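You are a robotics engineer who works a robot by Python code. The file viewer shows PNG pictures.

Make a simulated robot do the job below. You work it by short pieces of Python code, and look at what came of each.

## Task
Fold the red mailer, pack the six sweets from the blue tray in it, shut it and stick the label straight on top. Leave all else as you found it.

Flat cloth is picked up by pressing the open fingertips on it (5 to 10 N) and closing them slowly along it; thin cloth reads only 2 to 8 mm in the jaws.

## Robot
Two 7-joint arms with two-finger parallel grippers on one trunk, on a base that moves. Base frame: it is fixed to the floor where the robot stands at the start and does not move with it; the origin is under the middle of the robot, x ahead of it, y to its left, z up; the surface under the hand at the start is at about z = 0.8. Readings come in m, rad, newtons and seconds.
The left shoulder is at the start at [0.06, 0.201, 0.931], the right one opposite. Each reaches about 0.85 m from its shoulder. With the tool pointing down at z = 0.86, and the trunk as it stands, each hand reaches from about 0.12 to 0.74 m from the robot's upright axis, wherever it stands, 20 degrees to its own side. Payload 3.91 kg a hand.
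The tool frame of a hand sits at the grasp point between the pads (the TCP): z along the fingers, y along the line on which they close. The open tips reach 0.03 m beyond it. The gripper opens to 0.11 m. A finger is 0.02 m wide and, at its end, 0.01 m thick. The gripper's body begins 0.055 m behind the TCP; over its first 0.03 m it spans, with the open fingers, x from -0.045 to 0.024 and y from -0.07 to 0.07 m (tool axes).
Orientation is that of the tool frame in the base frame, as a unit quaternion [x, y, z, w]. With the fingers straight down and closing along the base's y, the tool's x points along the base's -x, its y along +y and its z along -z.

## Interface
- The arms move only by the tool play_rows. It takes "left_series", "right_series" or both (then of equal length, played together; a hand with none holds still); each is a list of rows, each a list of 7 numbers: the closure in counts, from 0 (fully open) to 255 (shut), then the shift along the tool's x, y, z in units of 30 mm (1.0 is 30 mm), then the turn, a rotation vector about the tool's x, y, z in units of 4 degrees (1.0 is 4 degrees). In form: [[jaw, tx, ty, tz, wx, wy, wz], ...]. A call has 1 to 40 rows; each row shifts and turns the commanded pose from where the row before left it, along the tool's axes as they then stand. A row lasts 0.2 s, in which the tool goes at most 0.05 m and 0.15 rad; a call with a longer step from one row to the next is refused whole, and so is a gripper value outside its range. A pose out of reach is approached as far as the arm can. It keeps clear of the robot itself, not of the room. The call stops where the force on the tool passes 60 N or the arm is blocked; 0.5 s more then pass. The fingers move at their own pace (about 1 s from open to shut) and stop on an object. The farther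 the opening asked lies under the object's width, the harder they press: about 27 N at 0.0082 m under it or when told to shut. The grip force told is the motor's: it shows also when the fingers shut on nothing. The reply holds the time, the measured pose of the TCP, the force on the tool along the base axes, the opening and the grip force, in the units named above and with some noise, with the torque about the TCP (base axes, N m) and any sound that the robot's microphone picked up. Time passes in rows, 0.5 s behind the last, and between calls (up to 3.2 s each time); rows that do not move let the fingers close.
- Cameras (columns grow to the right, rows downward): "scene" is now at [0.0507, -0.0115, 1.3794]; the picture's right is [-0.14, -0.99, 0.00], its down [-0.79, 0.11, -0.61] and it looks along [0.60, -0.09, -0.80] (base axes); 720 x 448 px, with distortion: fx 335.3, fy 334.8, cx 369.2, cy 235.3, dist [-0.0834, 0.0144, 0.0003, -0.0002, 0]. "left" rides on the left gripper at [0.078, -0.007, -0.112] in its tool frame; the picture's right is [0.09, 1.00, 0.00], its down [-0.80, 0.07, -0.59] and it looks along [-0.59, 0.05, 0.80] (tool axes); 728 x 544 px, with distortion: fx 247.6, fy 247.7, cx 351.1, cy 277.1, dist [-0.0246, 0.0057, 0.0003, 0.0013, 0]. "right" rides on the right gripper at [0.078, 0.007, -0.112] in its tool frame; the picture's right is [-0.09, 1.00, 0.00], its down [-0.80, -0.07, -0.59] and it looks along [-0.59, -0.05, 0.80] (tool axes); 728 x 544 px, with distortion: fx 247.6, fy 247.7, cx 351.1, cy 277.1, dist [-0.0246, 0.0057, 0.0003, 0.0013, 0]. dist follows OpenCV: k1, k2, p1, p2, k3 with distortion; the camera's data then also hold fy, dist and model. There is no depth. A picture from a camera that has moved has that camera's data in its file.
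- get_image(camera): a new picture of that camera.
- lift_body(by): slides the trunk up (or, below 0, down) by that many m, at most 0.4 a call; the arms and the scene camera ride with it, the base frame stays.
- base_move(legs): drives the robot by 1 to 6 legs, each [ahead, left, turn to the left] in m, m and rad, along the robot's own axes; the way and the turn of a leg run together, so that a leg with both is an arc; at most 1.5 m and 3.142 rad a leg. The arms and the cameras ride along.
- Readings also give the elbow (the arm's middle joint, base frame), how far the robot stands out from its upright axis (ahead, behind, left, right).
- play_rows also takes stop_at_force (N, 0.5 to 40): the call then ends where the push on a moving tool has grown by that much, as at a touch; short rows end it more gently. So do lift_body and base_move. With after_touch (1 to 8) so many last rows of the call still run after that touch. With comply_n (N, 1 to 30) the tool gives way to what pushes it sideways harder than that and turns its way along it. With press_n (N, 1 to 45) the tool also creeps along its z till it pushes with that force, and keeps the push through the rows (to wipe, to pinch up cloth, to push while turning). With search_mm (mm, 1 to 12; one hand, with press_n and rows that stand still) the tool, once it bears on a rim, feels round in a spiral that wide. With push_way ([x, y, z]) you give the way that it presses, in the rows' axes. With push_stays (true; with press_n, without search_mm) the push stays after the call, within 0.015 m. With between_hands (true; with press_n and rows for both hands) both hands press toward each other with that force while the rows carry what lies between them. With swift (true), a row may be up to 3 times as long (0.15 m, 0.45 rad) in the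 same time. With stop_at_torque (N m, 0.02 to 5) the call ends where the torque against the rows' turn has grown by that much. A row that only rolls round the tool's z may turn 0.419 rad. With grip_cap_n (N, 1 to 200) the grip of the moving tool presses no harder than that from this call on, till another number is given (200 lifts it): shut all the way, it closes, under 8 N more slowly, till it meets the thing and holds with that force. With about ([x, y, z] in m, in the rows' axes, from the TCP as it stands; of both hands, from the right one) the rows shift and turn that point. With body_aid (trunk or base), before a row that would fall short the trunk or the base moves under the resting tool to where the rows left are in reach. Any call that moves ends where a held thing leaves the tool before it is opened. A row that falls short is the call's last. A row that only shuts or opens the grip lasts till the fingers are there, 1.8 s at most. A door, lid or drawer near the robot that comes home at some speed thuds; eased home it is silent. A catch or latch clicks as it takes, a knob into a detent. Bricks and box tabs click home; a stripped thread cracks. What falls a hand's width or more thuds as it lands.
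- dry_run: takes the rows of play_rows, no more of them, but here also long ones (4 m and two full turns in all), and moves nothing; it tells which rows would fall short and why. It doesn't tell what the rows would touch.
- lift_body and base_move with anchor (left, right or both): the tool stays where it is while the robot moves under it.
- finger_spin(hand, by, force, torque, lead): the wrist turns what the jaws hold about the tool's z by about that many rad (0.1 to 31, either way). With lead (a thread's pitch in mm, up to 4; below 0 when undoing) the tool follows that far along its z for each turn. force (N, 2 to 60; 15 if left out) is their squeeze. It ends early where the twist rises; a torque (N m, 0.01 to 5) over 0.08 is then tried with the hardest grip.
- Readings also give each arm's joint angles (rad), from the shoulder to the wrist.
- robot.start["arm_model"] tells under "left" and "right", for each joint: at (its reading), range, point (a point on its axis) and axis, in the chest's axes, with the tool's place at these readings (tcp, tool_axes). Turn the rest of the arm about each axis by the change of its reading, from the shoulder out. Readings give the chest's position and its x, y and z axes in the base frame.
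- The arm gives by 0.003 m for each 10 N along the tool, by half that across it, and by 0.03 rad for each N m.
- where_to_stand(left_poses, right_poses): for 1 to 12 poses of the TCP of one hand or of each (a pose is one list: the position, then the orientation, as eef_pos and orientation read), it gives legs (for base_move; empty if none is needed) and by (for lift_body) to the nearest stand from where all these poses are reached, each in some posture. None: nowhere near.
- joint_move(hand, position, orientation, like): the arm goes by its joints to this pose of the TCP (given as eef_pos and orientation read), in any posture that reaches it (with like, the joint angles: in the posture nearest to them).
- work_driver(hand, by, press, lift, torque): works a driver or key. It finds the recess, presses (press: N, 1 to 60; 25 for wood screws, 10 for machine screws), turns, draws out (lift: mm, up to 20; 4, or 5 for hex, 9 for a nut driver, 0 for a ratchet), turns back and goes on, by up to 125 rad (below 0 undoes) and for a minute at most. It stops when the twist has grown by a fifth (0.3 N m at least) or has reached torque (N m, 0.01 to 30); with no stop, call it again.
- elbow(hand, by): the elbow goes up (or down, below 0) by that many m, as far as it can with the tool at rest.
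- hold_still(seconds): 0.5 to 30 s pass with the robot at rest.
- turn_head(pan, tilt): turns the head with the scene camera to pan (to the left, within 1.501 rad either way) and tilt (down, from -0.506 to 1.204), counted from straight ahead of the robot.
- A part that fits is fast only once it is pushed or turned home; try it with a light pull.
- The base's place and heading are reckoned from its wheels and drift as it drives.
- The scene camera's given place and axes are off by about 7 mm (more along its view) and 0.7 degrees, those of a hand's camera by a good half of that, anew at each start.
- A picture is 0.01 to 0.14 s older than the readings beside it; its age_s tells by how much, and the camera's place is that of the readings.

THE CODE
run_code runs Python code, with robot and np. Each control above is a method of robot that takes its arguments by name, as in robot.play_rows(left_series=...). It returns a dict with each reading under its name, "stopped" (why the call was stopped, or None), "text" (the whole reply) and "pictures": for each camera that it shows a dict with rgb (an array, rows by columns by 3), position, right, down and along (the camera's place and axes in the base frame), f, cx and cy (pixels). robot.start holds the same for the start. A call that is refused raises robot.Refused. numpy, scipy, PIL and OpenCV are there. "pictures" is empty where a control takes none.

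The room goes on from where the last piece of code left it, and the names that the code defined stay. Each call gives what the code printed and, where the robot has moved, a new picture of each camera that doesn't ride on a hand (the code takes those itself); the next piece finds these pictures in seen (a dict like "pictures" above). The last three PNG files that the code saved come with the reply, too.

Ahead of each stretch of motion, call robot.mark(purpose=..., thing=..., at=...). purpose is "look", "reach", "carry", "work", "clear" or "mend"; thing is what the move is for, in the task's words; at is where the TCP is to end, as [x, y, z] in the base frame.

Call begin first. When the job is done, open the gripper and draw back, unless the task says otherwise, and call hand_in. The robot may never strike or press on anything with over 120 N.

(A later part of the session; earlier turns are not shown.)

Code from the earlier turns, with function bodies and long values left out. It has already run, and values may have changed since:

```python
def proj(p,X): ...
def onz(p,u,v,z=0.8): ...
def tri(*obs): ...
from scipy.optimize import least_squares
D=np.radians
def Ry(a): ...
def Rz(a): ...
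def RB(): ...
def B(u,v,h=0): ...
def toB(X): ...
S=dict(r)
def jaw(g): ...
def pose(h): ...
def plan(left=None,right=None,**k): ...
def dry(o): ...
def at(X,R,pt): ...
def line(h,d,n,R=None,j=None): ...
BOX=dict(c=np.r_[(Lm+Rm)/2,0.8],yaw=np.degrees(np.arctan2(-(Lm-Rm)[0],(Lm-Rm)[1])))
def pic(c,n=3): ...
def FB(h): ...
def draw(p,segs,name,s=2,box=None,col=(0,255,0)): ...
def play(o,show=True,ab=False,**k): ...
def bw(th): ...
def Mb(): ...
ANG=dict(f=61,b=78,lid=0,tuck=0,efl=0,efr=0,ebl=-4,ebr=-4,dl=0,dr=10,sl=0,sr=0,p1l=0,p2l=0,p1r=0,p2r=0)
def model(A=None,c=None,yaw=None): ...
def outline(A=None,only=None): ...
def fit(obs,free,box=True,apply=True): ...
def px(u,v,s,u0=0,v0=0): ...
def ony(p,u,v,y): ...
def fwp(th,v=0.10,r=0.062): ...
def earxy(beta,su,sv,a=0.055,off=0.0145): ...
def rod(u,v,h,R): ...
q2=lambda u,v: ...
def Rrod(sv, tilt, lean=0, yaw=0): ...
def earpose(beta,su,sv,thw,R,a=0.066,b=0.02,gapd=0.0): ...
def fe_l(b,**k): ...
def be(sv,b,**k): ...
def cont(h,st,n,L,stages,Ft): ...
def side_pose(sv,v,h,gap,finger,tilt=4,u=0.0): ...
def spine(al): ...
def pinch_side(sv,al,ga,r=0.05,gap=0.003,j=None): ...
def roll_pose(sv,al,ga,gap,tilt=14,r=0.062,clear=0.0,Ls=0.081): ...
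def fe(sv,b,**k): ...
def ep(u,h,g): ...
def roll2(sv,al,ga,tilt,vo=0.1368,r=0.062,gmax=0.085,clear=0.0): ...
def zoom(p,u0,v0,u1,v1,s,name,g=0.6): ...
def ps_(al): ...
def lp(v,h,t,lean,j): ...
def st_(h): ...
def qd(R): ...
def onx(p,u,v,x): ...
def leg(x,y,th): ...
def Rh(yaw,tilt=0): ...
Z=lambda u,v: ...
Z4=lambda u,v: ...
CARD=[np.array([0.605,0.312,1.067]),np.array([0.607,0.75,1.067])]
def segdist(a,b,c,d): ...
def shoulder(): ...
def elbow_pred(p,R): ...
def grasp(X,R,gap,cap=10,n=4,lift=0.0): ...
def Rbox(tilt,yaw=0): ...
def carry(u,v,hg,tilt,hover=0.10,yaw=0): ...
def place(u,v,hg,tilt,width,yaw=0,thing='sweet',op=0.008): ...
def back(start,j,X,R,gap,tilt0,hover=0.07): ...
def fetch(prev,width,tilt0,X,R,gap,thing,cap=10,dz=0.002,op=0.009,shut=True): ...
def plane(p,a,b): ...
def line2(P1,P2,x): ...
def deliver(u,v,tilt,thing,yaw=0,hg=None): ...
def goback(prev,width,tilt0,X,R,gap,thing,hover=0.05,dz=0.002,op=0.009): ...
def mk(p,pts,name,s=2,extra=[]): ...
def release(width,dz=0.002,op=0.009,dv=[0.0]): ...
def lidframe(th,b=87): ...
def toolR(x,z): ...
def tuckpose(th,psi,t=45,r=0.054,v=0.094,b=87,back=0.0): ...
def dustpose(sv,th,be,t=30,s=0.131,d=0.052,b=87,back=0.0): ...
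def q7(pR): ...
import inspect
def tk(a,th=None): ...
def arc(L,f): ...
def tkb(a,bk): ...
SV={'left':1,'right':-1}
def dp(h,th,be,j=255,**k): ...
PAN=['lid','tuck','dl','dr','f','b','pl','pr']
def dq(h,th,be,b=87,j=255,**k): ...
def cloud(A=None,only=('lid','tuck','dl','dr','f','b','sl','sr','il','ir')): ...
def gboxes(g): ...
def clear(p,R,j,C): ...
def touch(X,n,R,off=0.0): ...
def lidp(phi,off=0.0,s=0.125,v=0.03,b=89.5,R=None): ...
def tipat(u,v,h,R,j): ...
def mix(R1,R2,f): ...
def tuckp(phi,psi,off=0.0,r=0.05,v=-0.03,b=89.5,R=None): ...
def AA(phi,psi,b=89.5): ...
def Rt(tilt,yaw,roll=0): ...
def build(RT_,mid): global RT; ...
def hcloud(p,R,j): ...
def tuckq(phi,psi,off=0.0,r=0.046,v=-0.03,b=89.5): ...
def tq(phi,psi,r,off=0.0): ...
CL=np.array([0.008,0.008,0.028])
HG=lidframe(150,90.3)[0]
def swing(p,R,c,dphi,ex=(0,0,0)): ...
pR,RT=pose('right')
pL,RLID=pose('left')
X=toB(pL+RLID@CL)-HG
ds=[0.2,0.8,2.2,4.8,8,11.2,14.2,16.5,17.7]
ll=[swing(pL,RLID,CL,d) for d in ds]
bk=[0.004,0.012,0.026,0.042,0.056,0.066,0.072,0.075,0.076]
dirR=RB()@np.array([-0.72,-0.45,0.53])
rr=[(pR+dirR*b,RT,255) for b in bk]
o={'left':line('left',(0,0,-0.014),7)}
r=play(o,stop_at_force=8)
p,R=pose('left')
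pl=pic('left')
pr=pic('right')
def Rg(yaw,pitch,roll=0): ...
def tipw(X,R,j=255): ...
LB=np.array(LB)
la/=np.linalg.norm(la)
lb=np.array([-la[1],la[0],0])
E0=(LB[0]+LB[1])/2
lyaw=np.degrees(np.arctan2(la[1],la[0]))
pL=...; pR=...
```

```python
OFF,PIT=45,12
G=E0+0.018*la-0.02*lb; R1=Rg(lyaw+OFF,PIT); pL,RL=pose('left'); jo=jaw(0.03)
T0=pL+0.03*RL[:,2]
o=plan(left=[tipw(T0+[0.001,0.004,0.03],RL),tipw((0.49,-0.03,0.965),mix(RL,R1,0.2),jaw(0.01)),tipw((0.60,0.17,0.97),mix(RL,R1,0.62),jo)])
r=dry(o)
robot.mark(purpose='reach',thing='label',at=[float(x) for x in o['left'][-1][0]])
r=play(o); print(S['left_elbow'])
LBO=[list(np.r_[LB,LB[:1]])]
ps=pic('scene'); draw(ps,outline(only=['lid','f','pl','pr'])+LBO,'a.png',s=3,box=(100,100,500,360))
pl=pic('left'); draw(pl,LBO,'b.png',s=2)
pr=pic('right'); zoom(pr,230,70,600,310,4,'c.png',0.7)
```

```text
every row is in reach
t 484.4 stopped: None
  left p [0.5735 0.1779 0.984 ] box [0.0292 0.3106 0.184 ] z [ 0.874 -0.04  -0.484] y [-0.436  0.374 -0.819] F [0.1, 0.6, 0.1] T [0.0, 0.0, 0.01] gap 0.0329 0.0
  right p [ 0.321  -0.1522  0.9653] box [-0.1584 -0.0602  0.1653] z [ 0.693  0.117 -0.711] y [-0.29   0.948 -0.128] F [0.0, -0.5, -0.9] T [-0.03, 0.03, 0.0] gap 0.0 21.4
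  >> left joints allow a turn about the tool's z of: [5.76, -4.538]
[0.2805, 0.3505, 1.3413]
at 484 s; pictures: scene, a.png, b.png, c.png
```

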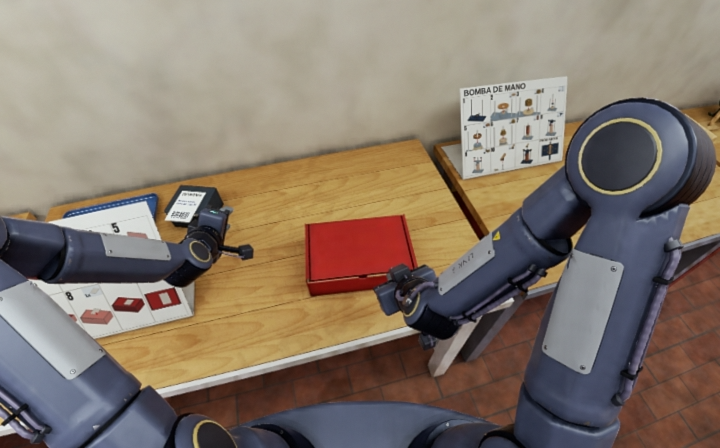

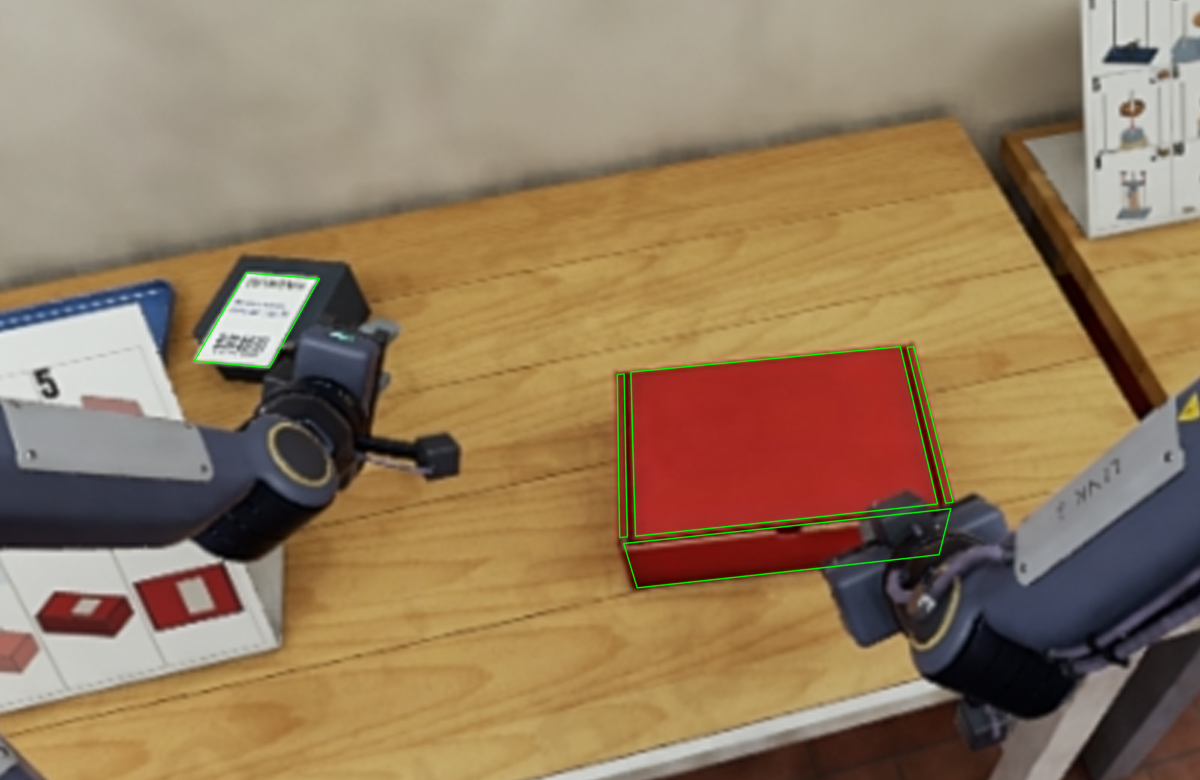

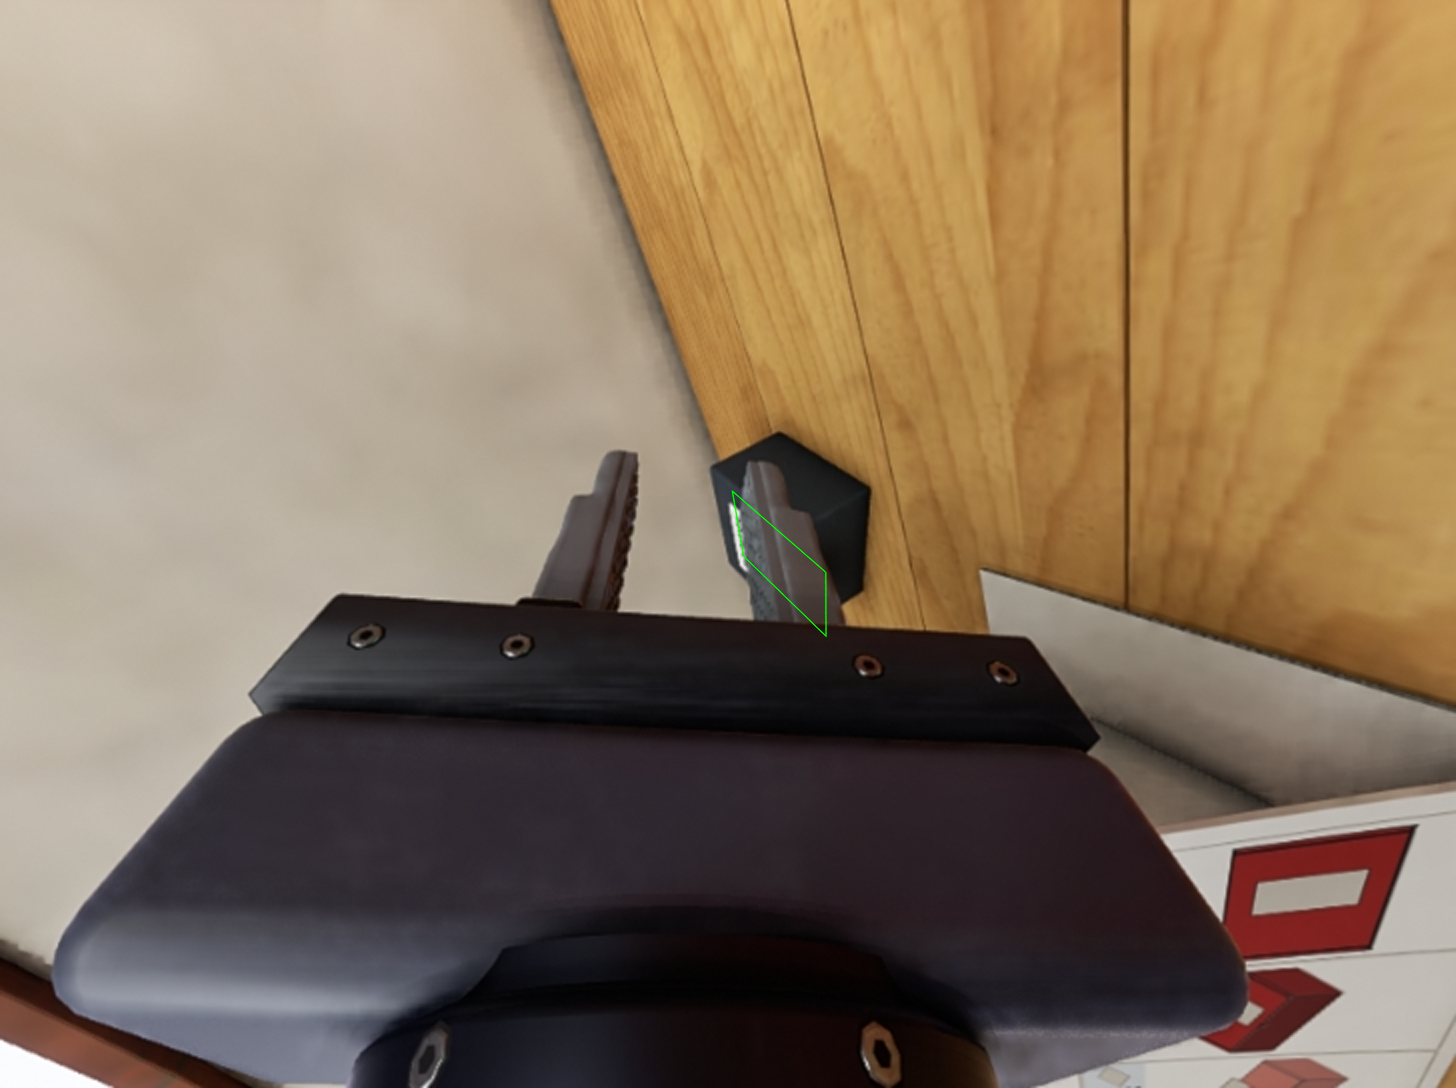

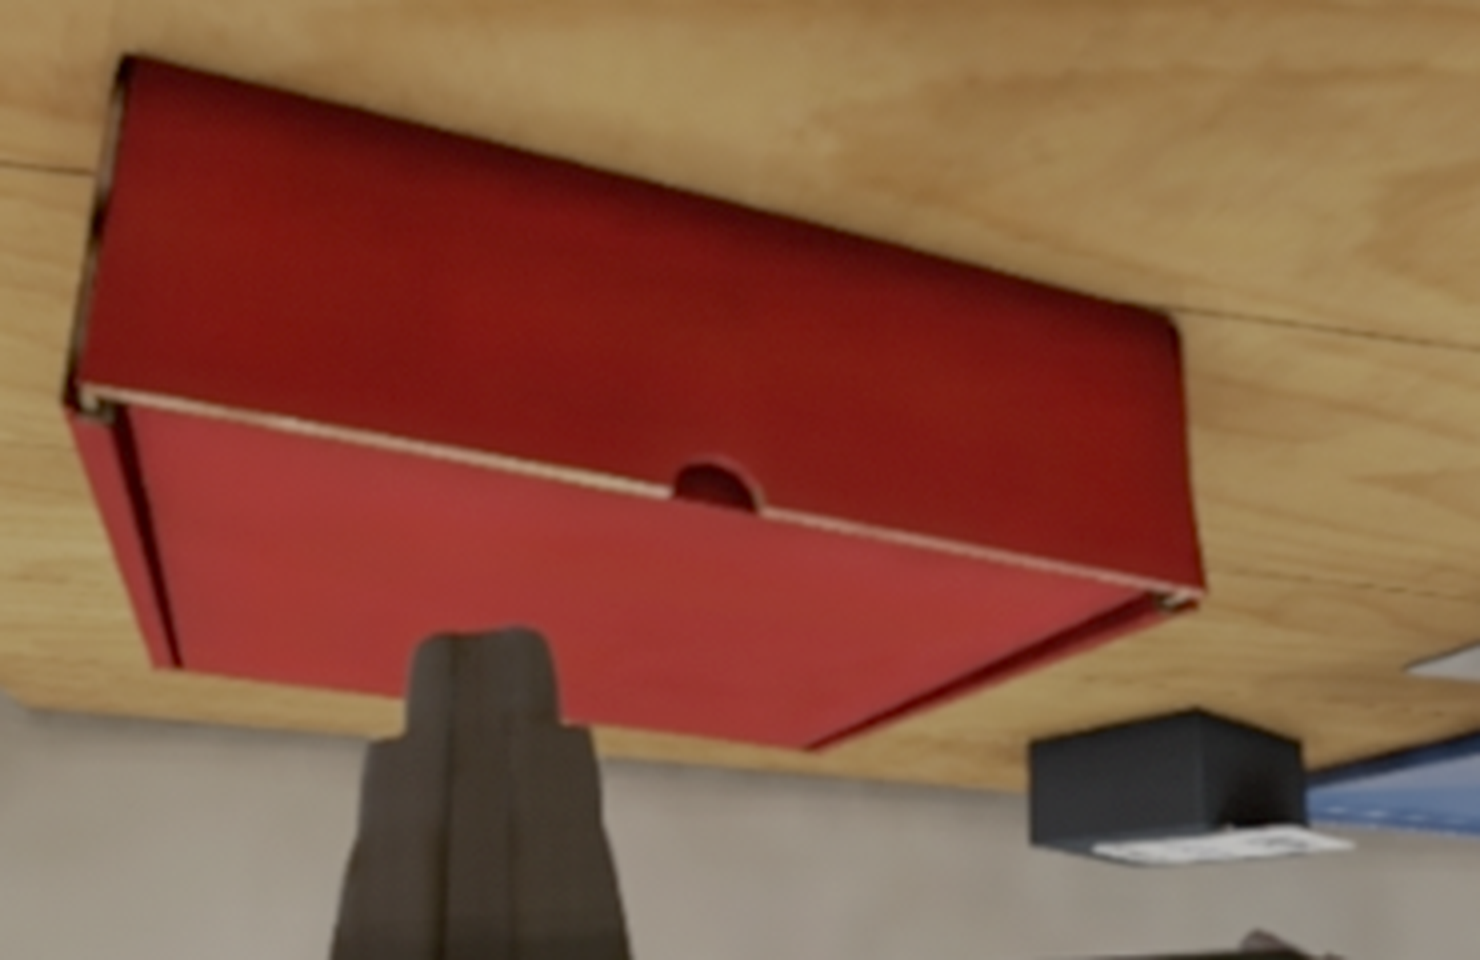

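```python
ps=pic('scene',6); pr=pic('right',6)
zoom(ps,155,175,235,235,14,'a.png',1.0)
zoom(pr,480,240,580,295,14,'b.png',0.7)
print(CARD)
draw(ps,[list(CARD),[np.array([0.458,0.315,0.8]),np.array([0.605,0.312,1.067])]],'c.png',s=4,box=(50,170,260,340))
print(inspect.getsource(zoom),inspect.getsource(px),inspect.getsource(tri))
```

```text
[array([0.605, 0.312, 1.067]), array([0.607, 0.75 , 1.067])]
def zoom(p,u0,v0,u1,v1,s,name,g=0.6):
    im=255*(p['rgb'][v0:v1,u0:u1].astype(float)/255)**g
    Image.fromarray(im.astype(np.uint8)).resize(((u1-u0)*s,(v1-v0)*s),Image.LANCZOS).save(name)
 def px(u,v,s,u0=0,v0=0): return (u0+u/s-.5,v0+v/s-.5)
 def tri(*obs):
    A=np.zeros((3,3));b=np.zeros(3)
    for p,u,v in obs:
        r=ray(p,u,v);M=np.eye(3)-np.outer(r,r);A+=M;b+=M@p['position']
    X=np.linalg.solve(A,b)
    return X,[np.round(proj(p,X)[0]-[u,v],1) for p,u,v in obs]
at 484 s; pictures: a.png, b.png, c.png
```

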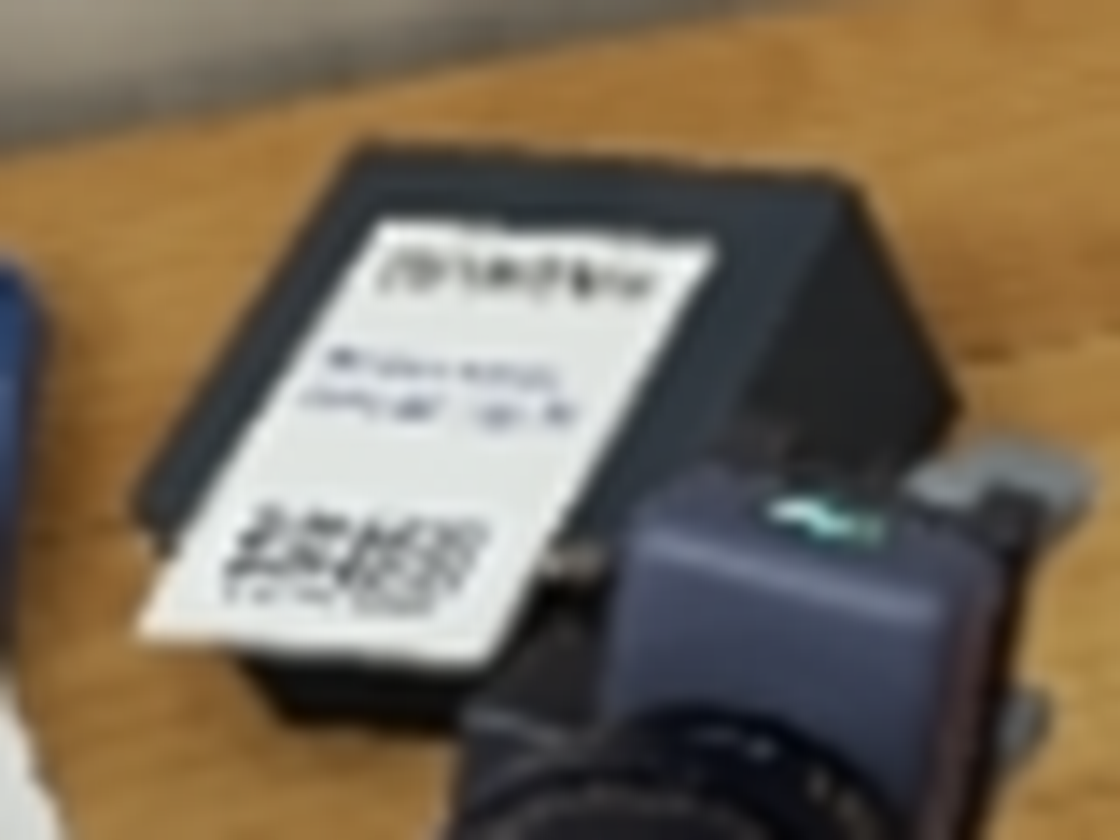

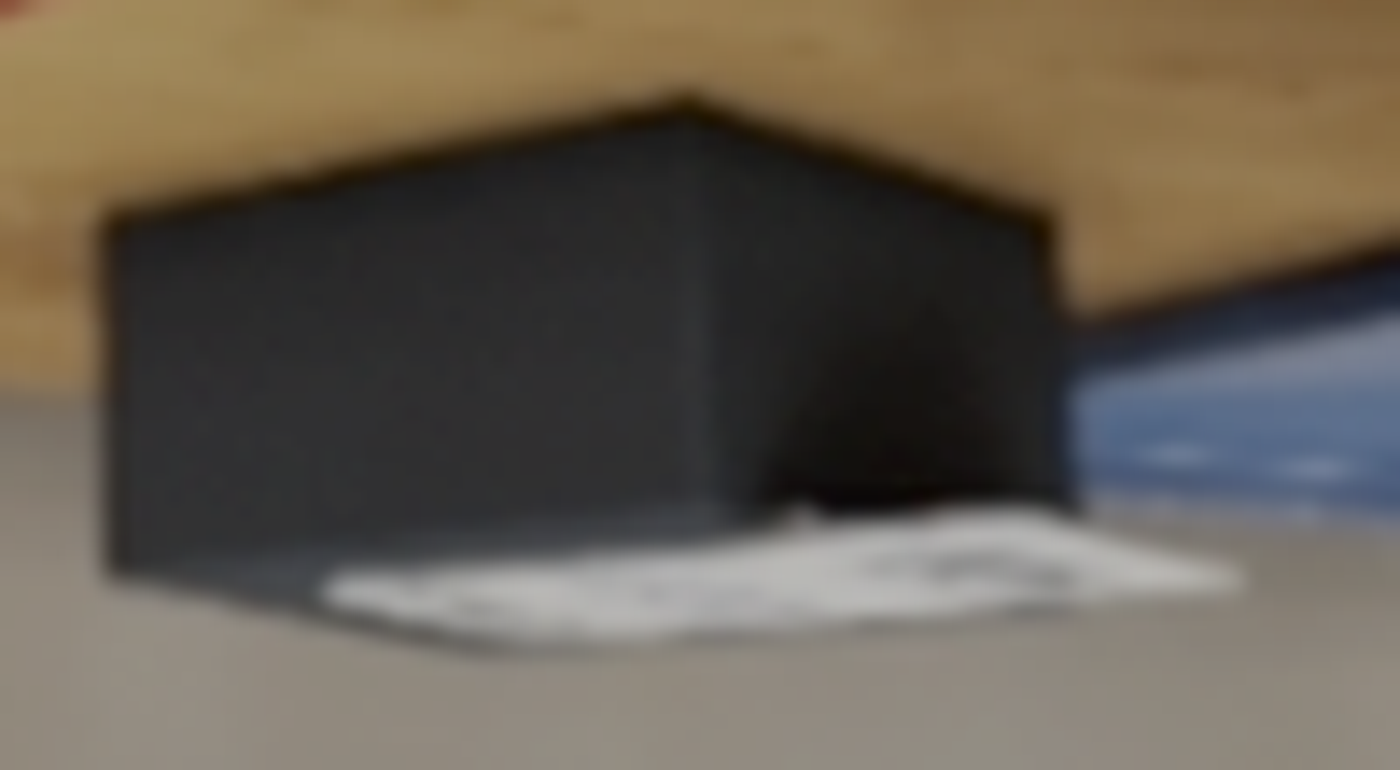

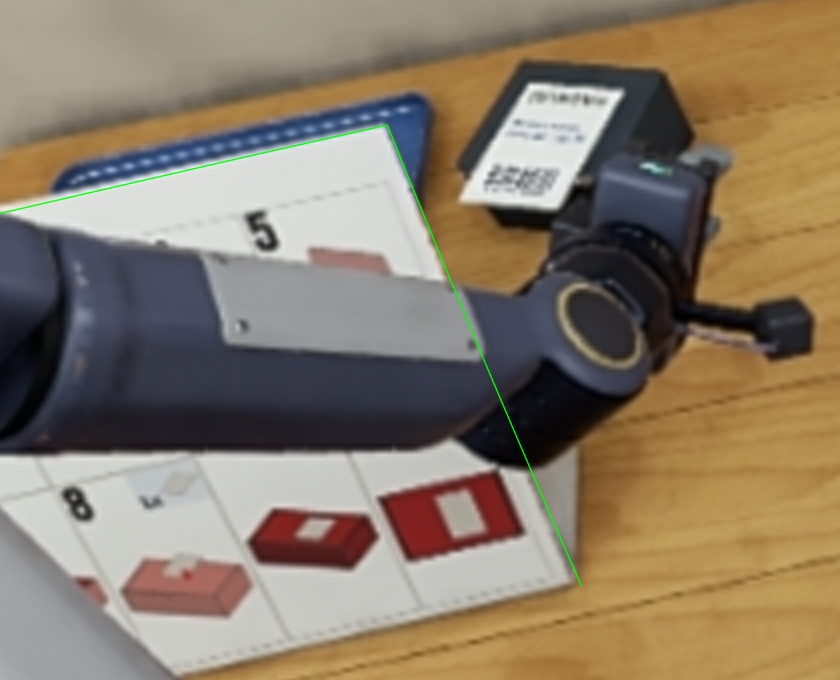

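```python
Sx=lambda u,v:(ps,*px(u,v,14,155,175)); Rx_=lambda u,v:(pr,*px(u,v,14,480,240))
pts={'L0':(Sx(490,672),Rx_(1035,510)),'L1':(Sx(132,637),Rx_(1255,585)),'L2':(Sx(378,220),Rx_(600,645)),'L3':(Sx(722,243),Rx_(310,583)),
     'Dtop_farR':(Sx(852,178),Rx_(105,572)),'Dbot_farR':(Sx(962,408),Rx_(105,215)),'Dtop_nearL':(Sx(130,512),Rx_(1078,560)),'Dbot_nearL':(Sx(288,722),Rx_(1055,215)),'bar':(Sx(600,560),Rx_(795,515))}
Q={}
for k,v in pts.items():
    X,res=tri(*v); Q[k]=X; print(k,X.round(4),res,'a,b',((X-E0)@la).round(4),((X-E0)@lb).round(4))
for nm,X in (('nearR bottom right cam',onz(pr,*px(690,95,14,480,240),0.8)),('nearR bottom left cam',onz(pl,*Z(871,489),0.8)),('farR left cam',onz(pl,*Z(779,432),0.8))):
    print(nm,X.round(4),((X-E0)@la).round(4),((X-E0)@lb).round(4))
print(onz(pl,*Z(981,569),0.803))
```

```text
L0 [0.7034 0.2996 0.876 ] [array([-0.3,  0.6]), array([-1. ,  0.4])] a,b -0.01 -0.0452
L1 [0.7359 0.3692 0.8778] [array([-0. ,  0.1]), array([-0.1,  0. ])] a,b -0.0068 0.0316
L2 [0.8354 0.3253 0.881 ] [array([-0.9,  1.4]), array([-1.9,  0.8])] a,b 0.1019 0.0294
L3 [0.8121 0.2539 0.8761] [array([-0.6,  0.8]), array([-1.1,  0.5])] a,b 0.108 -0.0454
Dtop_farR [0.8291 0.2265 0.8728] [array([-0.3,  0.4]), array([-0.5,  0.2])] a,b 0.1342 -0.0642
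Dbot_farR [0.8252 0.2256 0.8041] [array([-0.3,  0.4]), array([-0.6,  0.3])] a,b 0.1309 -0.0665
Dtop_nearL [0.7816 0.3782 0.8672] [array([-0.3,  0.6]), array([-0.9,  0.4])] a,b 0.0319 0.0575
Dbot_nearL [0.7744 0.3721 0.8055] [array([-0.3,  0.5]), array([-0.8,  0.3])] a,b 0.0275 0.0491
bar [0.7276 0.2792 0.8748] [array([-0.5,  0.9]), array([-1.3,  0.6])] a,b 0.0201 -0.0547
nearR bottom right cam [0.7385 0.277  0.8   ] 0.031 -0.0525
nearR bottom left cam [0.7366 0.2764 0.8   ] 0.0296 -0.0538
farR left cam [0.8386 0.2327 0.8   ] 0.1405 -0.0548
[0.65079849 0.3188012  0.803     ]
at 484 s; pictures: none, as the robot has not moved
```

```python
ZL=0.871
LB=np.array([onz(ps,*px(u,v,14,155,175),ZL) for u,v in ((490,672),(132,637),(378,220),(722,243))]); print(LB.round(4))
la=(LB[2]+LB[3]-LB[0]-LB[1]); la/=np.linalg.norm(la); lb=np.array([-la[1],la[0],0]); E0=(LB[0]+LB[1])/2
lyaw=np.degrees(np.arctan2(la[1],la[0])); print(lyaw,E0,np.linalg.norm(LB[0]-LB[1]),np.linalg.norm(LB[0]-LB[3]),np.linalg.norm(LB[1]-LB[2]),np.linalg.norm(LB[2]-LB[3]))
def Rl(yaw,al,off=45): return Rz(yaw)@Ry(al)@Rg(off,0)
def obst():
    g=np.linspace(0,1,60)[:,None,None]; yy=np.linspace(0.313,0.5,40)[None,:,None]
    card=(np.array([0.458,0,0.8])*(1-g)+np.array([0.605,0,1.067])*g+yy*np.array([0,1,0])).reshape(-1,3)
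    tab=np.stack(np.meshgrid(np.arange(0.35,0.8,0.006),np.arange(0.1,0.4,0.006),[0.801]),-1).reshape(-1,3)
    f=np.stack(np.meshgrid(np.arange(0.029,0.14,0.003),np.arange(-0.056,0.06,0.003),np.arange(-0.07,-0.001,0.004)),-1).reshape(-1,3)
    dis=E0+f[:,:1]*la+f[:,1:2]*lb+f[:,2:]*np.array([0,0,1])
    return np.r_[card,tab,dis],np.array(['card']*len(card)+['table']*len(tab)+['disp']*len(dis))
OB=obst()
R1=Rl(lyaw,12); G=E0+0.016*la-0.021*lb+[0,0,0.001]
pL,RL=pose('left')
o=plan(left=[tipw((0.66,0.27,0.905),mix(RL,R1,0.8),jo),tipw(G-0.06*R1[:,2]+[0,0,0.002],R1,jo)],step=0.03)
for q in o['left']+[tipw(G,R1,jo)]: print((q[0]+0.03*q[1][:,2]).round(3),[(float(a),b,str(c)) for a,b,c in clear(*q,OB)[:3]],[(float(a),b) for a,b,c in clear(*q,(OB[0][OB[1]=='card'],OB[1][OB[1]=='card']))[:1]])
r=dry(o)
```

```text
[[0.7105 0.3008 0.871 ]
 [0.7434 0.3727 0.871 ]
 [0.853  0.3274 0.871 ]
 [0.8211 0.254  0.871 ]]
-22.697361088285717 [0.72692235 0.33676801 0.871     ] 0.07900082072371256 0.12010260729280578 0.11863330501956514 0.08004814917107715
[0.602 0.179 0.967] [(0.054, 'body', 'card'), (0.0984, 'fin+1', 'card'), (0.1098, 'tip+1', 'card')] [(0.054, 'body')]
[0.609 0.194 0.96 ] [(0.0436, 'body', 'card'), (0.0875, 'fin+1', 'card'), (0.1, 'tip+1', 'card')] [(0.0436, 'body')]
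[0.619 0.212 0.95 ] [(0.0313, 'body', 'card'), (0.0753, 'fin+1', 'card'), (0.0909, 'tip+1', 'card')] [(0.0313, 'body')]
[0.63  0.229 0.939] [(0.0233, 'body', 'card'), (0.0662, 'fin+1', 'card'), (0.0777, 'wrist', 'card')] [(0.0233, 'body')]
[0.641 0.245 0.927] [(0.02, 'body', 'card'), (0.0622, 'fin+1', 'card'), (0.0634, 'wrist', 'card')] [(0.02, 'body')]
[0.652 0.261 0.914] [(0.0213, 'body', 'card'), (0.0493, 'wrist', 'card'), (0.0654, 'fin+1', 'card')] [(0.0213, 'body')]
[0.664 0.275 0.9  ] [(0.0276, 'body', 'card'), (0.0391, 'wrist', 'card'), (0.0689, 'fin+1', 'table')] [(0.0276, 'body')]
[0.674 0.284 0.889] [(0.0279, 'body', 'table'), (0.0387, 'wrist', 'card'), (0.0564, 'fin+1', 'table')] [(0.0341, 'body')]
[0.679 0.288 0.883] [(0.0211, 'body', 'table'), (0.0417, 'wrist', 'card'), (0.0505, 'fin+1', 'table')] [(0.0354, 'body')]
[0.734 0.311 0.872] [(0.0081, 'tip+1', 'disp'), (0.0103, 'body', 'table'), (0.0152, 'tip-1', 'disp')] [(0.037, 'wrist')]
every row is in reach
at 484 s; pictures: scene
```

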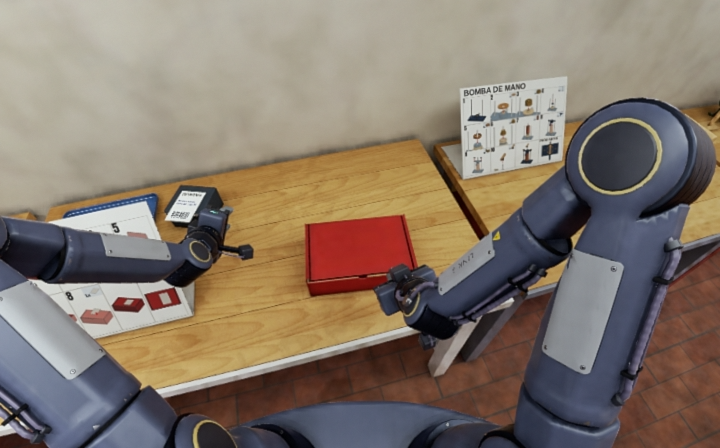

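```python
o=plan(left=[tipw((0.635,0.215,0.935),mix(RL,R1,0.55),jo),tipw((0.663,0.262,0.898),mix(RL,R1,0.92),jo),tipw(G-0.06*R1[:,2]+[0,0,0.001],R1,jo)],step=0.03)
cl=[float(clear(*q,(OB[0][OB[1]=='card'],OB[1][OB[1]=='card']))[0][0]) for q in o['left']]; print(cl)
r=dry(o)
if min(cl)>0.03 and 'every row' in r['text']:
    robot.mark(purpose='reach',thing='label',at=[float(x) for x in o['left'][-1][0]])
    r=play(o); print(S['left_elbow'],(pose('left')[0]-o['left'][-1][0]).round(4))
    LBO=[list(np.r_[LB,LB[:1]])]
    ps0=ps; ps=pic('scene'); draw(ps,LBO,'a.png',s=5,box=(60,150,300,330))
    pl=pic('left',5); draw(pl,LBO,'b.png',s=2); draw(pl,LBO,'c.png',s=6,box=(250,110,450,290))
```

```text
[0.0583, 0.0561, 0.0524, 0.0491, 0.0475, 0.0466, 0.0465, 0.0462, 0.0389, 0.0356]
every row is in reach
t 486.7 stopped: None
  left p [0.6526 0.2771 0.8838] box [0.0888 0.4226 0.0838] z [ 0.823  0.549 -0.146] y [-0.208  0.051 -0.977] F [-0.4, -0.3, -0.9] T [0.0, 0.0, -0.03] gap 0.0301 0.1
  right p [ 0.321  -0.1522  0.9653] box [-0.1584 -0.0602  0.1653] z [ 0.693  0.117 -0.711] y [-0.29   0.948 -0.128] F [0.0, -0.5, -0.4] T [0.04, -0.02, 0.04] gap 0.0 21.0
  >> left joints allow a turn about the tool's z of: [5.411, -3.316]
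[0.3628, 0.3407, 1.176] [ 0.001   0.0006 -0.0024]
at 487 s; pictures: scene, a.png, b.png, c.png
```

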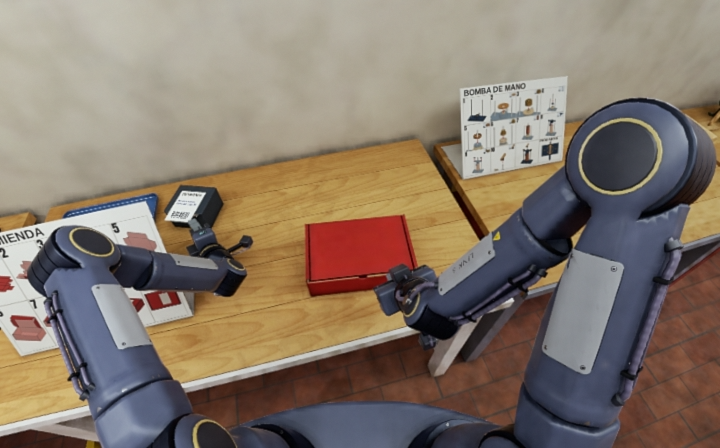

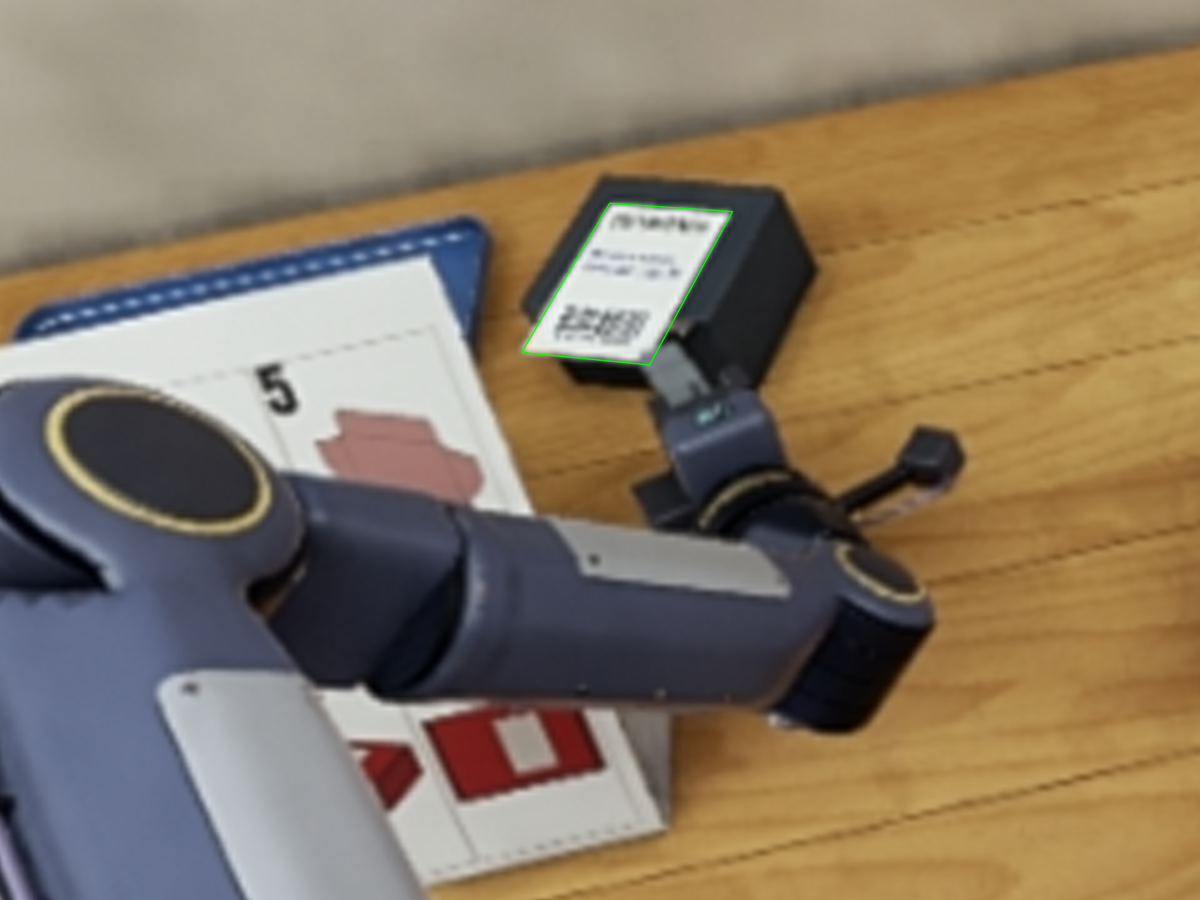

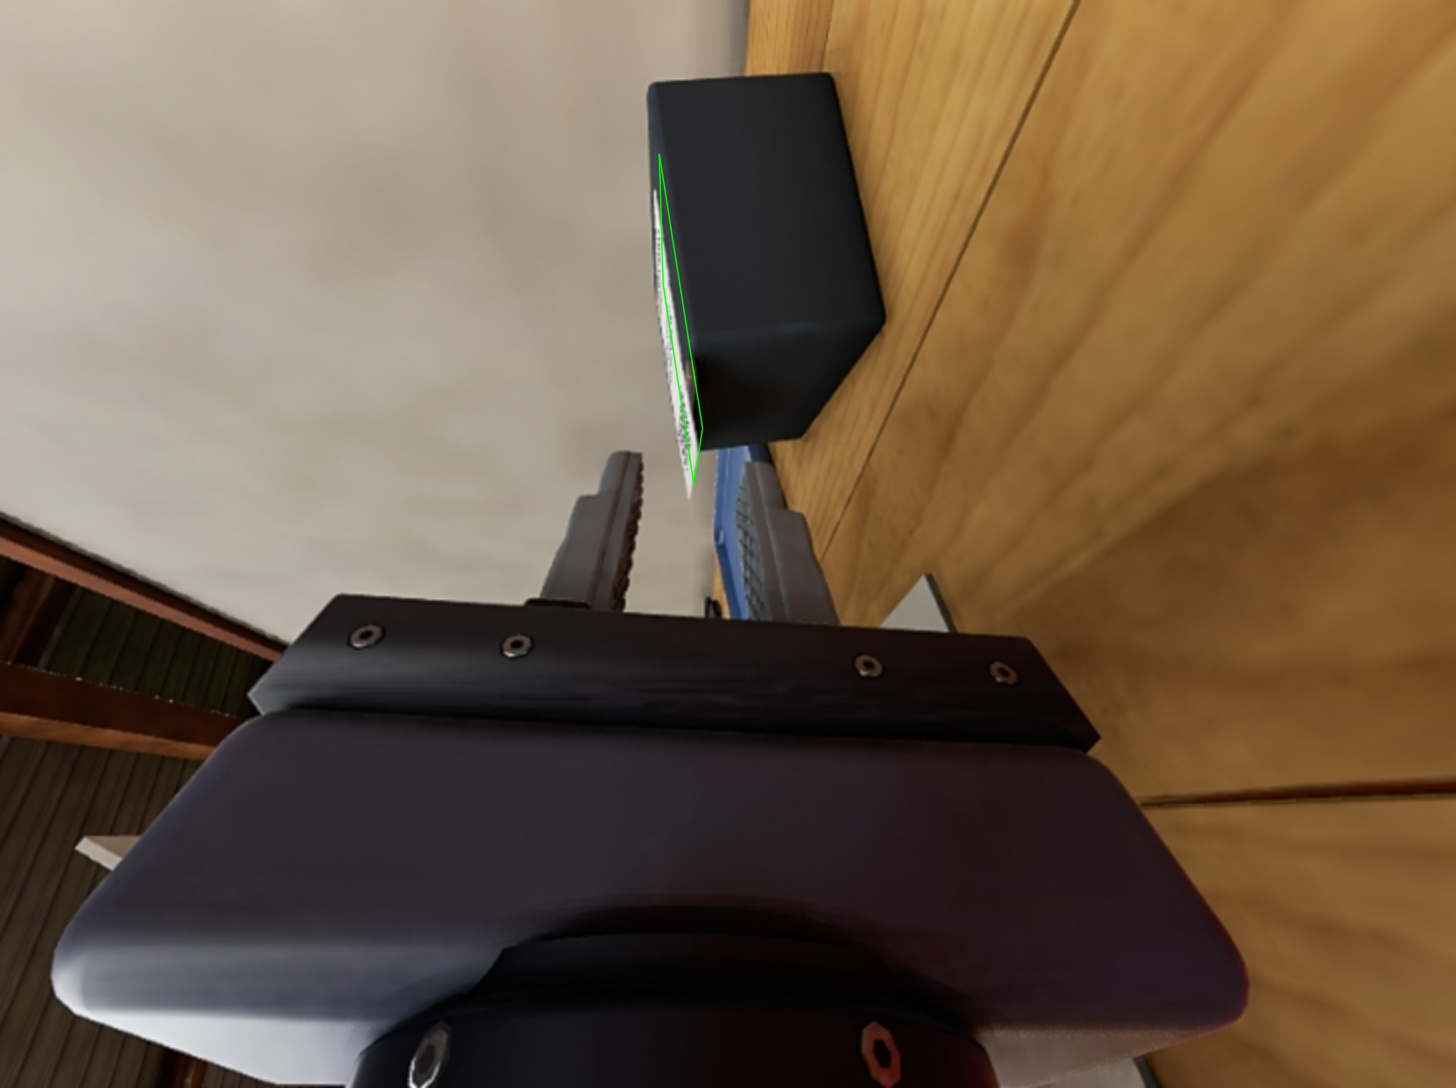

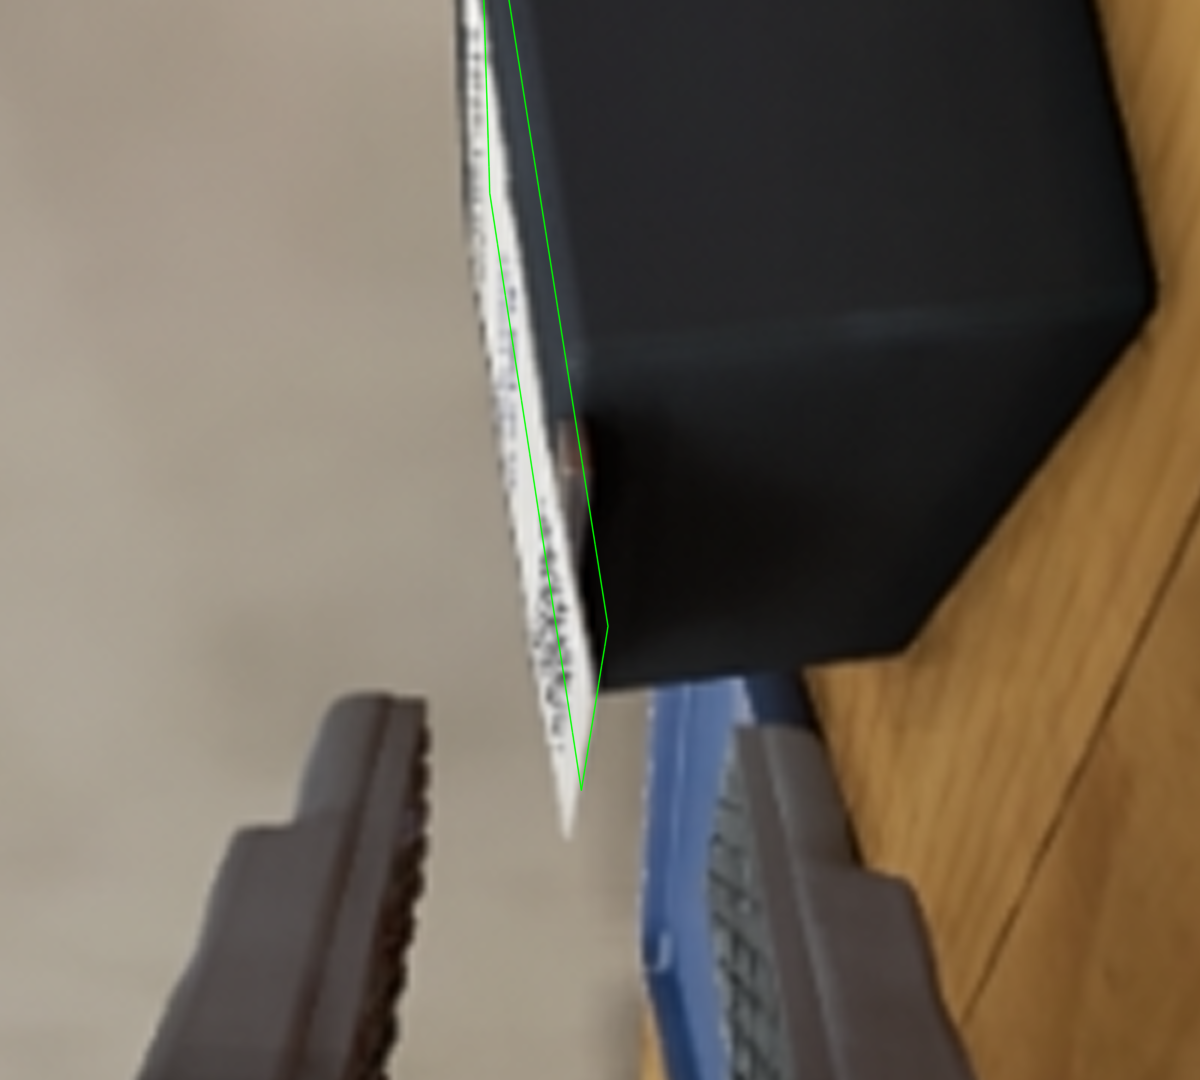

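```python
Lx=lambda u,v:(pl,*px(u,v,6,250,110))
for k,v in {'L0':(Sx(490,672),Lx(599,692)),'L1':(Sx(132,637),Lx(567,845)),'L3':(Sx(722,243),(pl,*Z(654,187)))}.items():
    v=((ps0,)+v[0][1:],v[1]); X,res=tri(*v); print(k,X.round(4),res,'a,b',((X-E0)@la).round(4),((X-E0)@lb).round(4))
for nm,uv in (('nearR',Z(886,320)),('farR',Z(834,72)),('nearL',Z(803,437))):
    X=onz(pl,*uv,0.8); print(nm,X.round(4),((X-E0)@la).round(4),((X-E0)@lb).round(4))
def lab(x): 
    a=np.array([np.cos(D(x[3])),np.sin(D(x[3])),0]); b=np.array([-a[1],a[0],0]); c=np.array(x[:3])
    return np.array([c-.0395*b,c+.0395*b,c+.0395*b+.119*a,c-.0395*b+.119*a])
def f(x):
    L=lab(x); r=[proj(pl,L[0])[0]-Lx(599,692)[1:],proj(pl,L[1])[0]-Lx(567,845)[1:],proj(pl,L[3])[0]-Z(654,187)]
    r+=[0.7*(proj(ps0,L[i])[0]-px(u,v,14,155,175)) for i,(u,v) in enumerate(((490,672),(132,637),(378,220),(722,243)))]
    return np.concatenate(r)
s=least_squares(f,np.r_[E0,lyaw],x_scale=[.001,.001,.001,1]); print(s.x.round(4),s.fun.round(1),((s.x[:3]-E0)@la).round(4),((s.x[:3]-E0)@lb).round(4))
zoom(pl,310,80,370,260,6,'a.png',1.0)
print('tip in cam',proj(pl,pose('left')[0]+pose('left')[1]@[0.01,0.015,0.03]),Lx(740,727)[1:],proj(pl,pose('left')[0]+pose('left')[1]@[0.01,-0.015,0.03]),Lx(427,698)[1:])
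```

```text
L0 [0.703  0.3003 0.875 ] [array([-0.4,  1. ]), array([-2.3, -3.4])] a,b -0.008 -0.0429
L1 [0.7334 0.3703 0.8769] [array([-0.3,  1. ]), array([-1.8, -2.3])] a,b -0.007 0.0335
L3 [0.813  0.2569 0.8756] [array([-1.5,  0.9]), array([-1.5, -7.6])] a,b 0.1102 -0.0405
nearR [0.7298 0.2769 0.8   ] 0.0257 -0.0541
farR [0.8255 0.233  0.8   ] 0.131 -0.0577
nearL [0.7774 0.3846 0.8   ] 0.0281 0.0636
[  0.7216   0.3442   0.8738 -22.4079] [-1.2 -0.2  1.   0.8  0.8 -2.  -2.1  0.7 -2.5  1.2 -2.2  0.9 -2.2  0.7] -0.0078 0.0048
tip in cam [[370.7619155  223.27431495]] (372.8333333333333, 230.66666666666669) [[322.19750036 219.2201987 ]] (320.6666666666667, 225.83333333333331)
at 487 s; pictures: a.png
```

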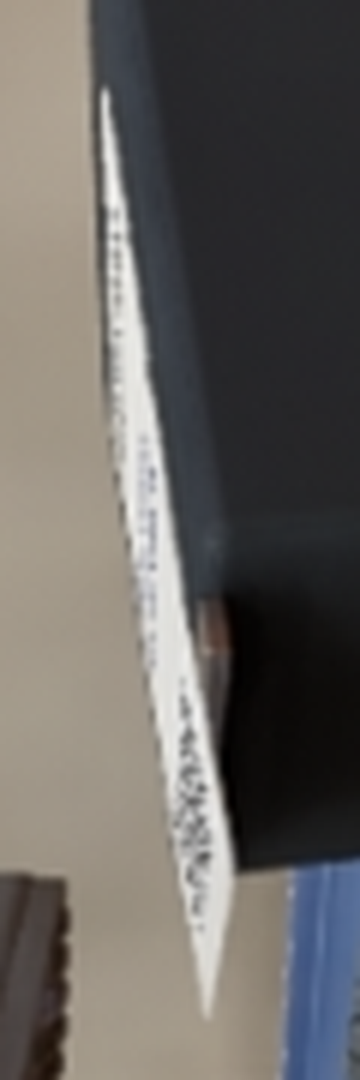

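```python
E0=s.x[:3].copy(); lyaw=s.x[3]; LB=lab(s.x); la=np.array([np.cos(D(lyaw)),np.sin(D(lyaw)),0]); lb=np.array([-la[1],la[0],0])
R1=Rl(lyaw,12); G=E0+0.016*la-0.021*lb+[0,0,0.0025]
o=plan(left=[tipw(G-0.03*R1[:,2],R1,jaw(0.026)),tipw(G,R1,jaw(0.022))],step=0.02)
o['left'].append(tipw(G,R1,255))
print(G,[(float(a),b) for a,b,c in clear(*o['left'][-1],(OB[0][OB[1]=='card'],OB[1][OB[1]=='card']))[:2]])
r=dry(o)
robot.mark(purpose='reach',thing='label',at=[float(x) for x in o['left'][-1][0]])
r=play(o); print(S['left_elbow'],(pose('left')[0]-o['left'][-1][0]).round(4))
LBO=[list(np.r_[LB,LB[:1]])]
ps=pic('scene'); draw(ps,LBO,'a.png',s=5,box=(60,150,300,330))
pl=pic('left',5); draw(pl,LBO,'b.png',s=2); zoom(pl,270,0,430,290,4,'c.png',0.9)
```

```text
[0.72835258 0.31868678 0.87629496] [(0.0284, 'wrist'), (0.0294, 'body')]
every row is in reach
t 488.6 stopped: None
  left p [0.7009 0.3072 0.8854] box [0.1307 0.4611 0.0854] z [ 0.825  0.547 -0.14 ] y [-0.195  0.042 -0.98 ] F [-1.1, -0.1, 4.0] T [-0.01, -0.22, -0.15] gap 0.0001 26.3
  right p [ 0.3207 -0.1523  0.9654] box [-0.1587 -0.0604  0.1654] z [ 0.693  0.117 -0.711] y [-0.29   0.948 -0.128] F [0.8, 0.0, 0.0] T [0.03, 0.01, -0.03] gap 0.0 21.4
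  >> left joints allow a turn about the tool's z of: [5.585, -3.316]
[0.3673, 0.3427, 1.1658] [-0.0002  0.0002  0.0047]
at 489 s; pictures: scene, a.png, b.png, c.png
```

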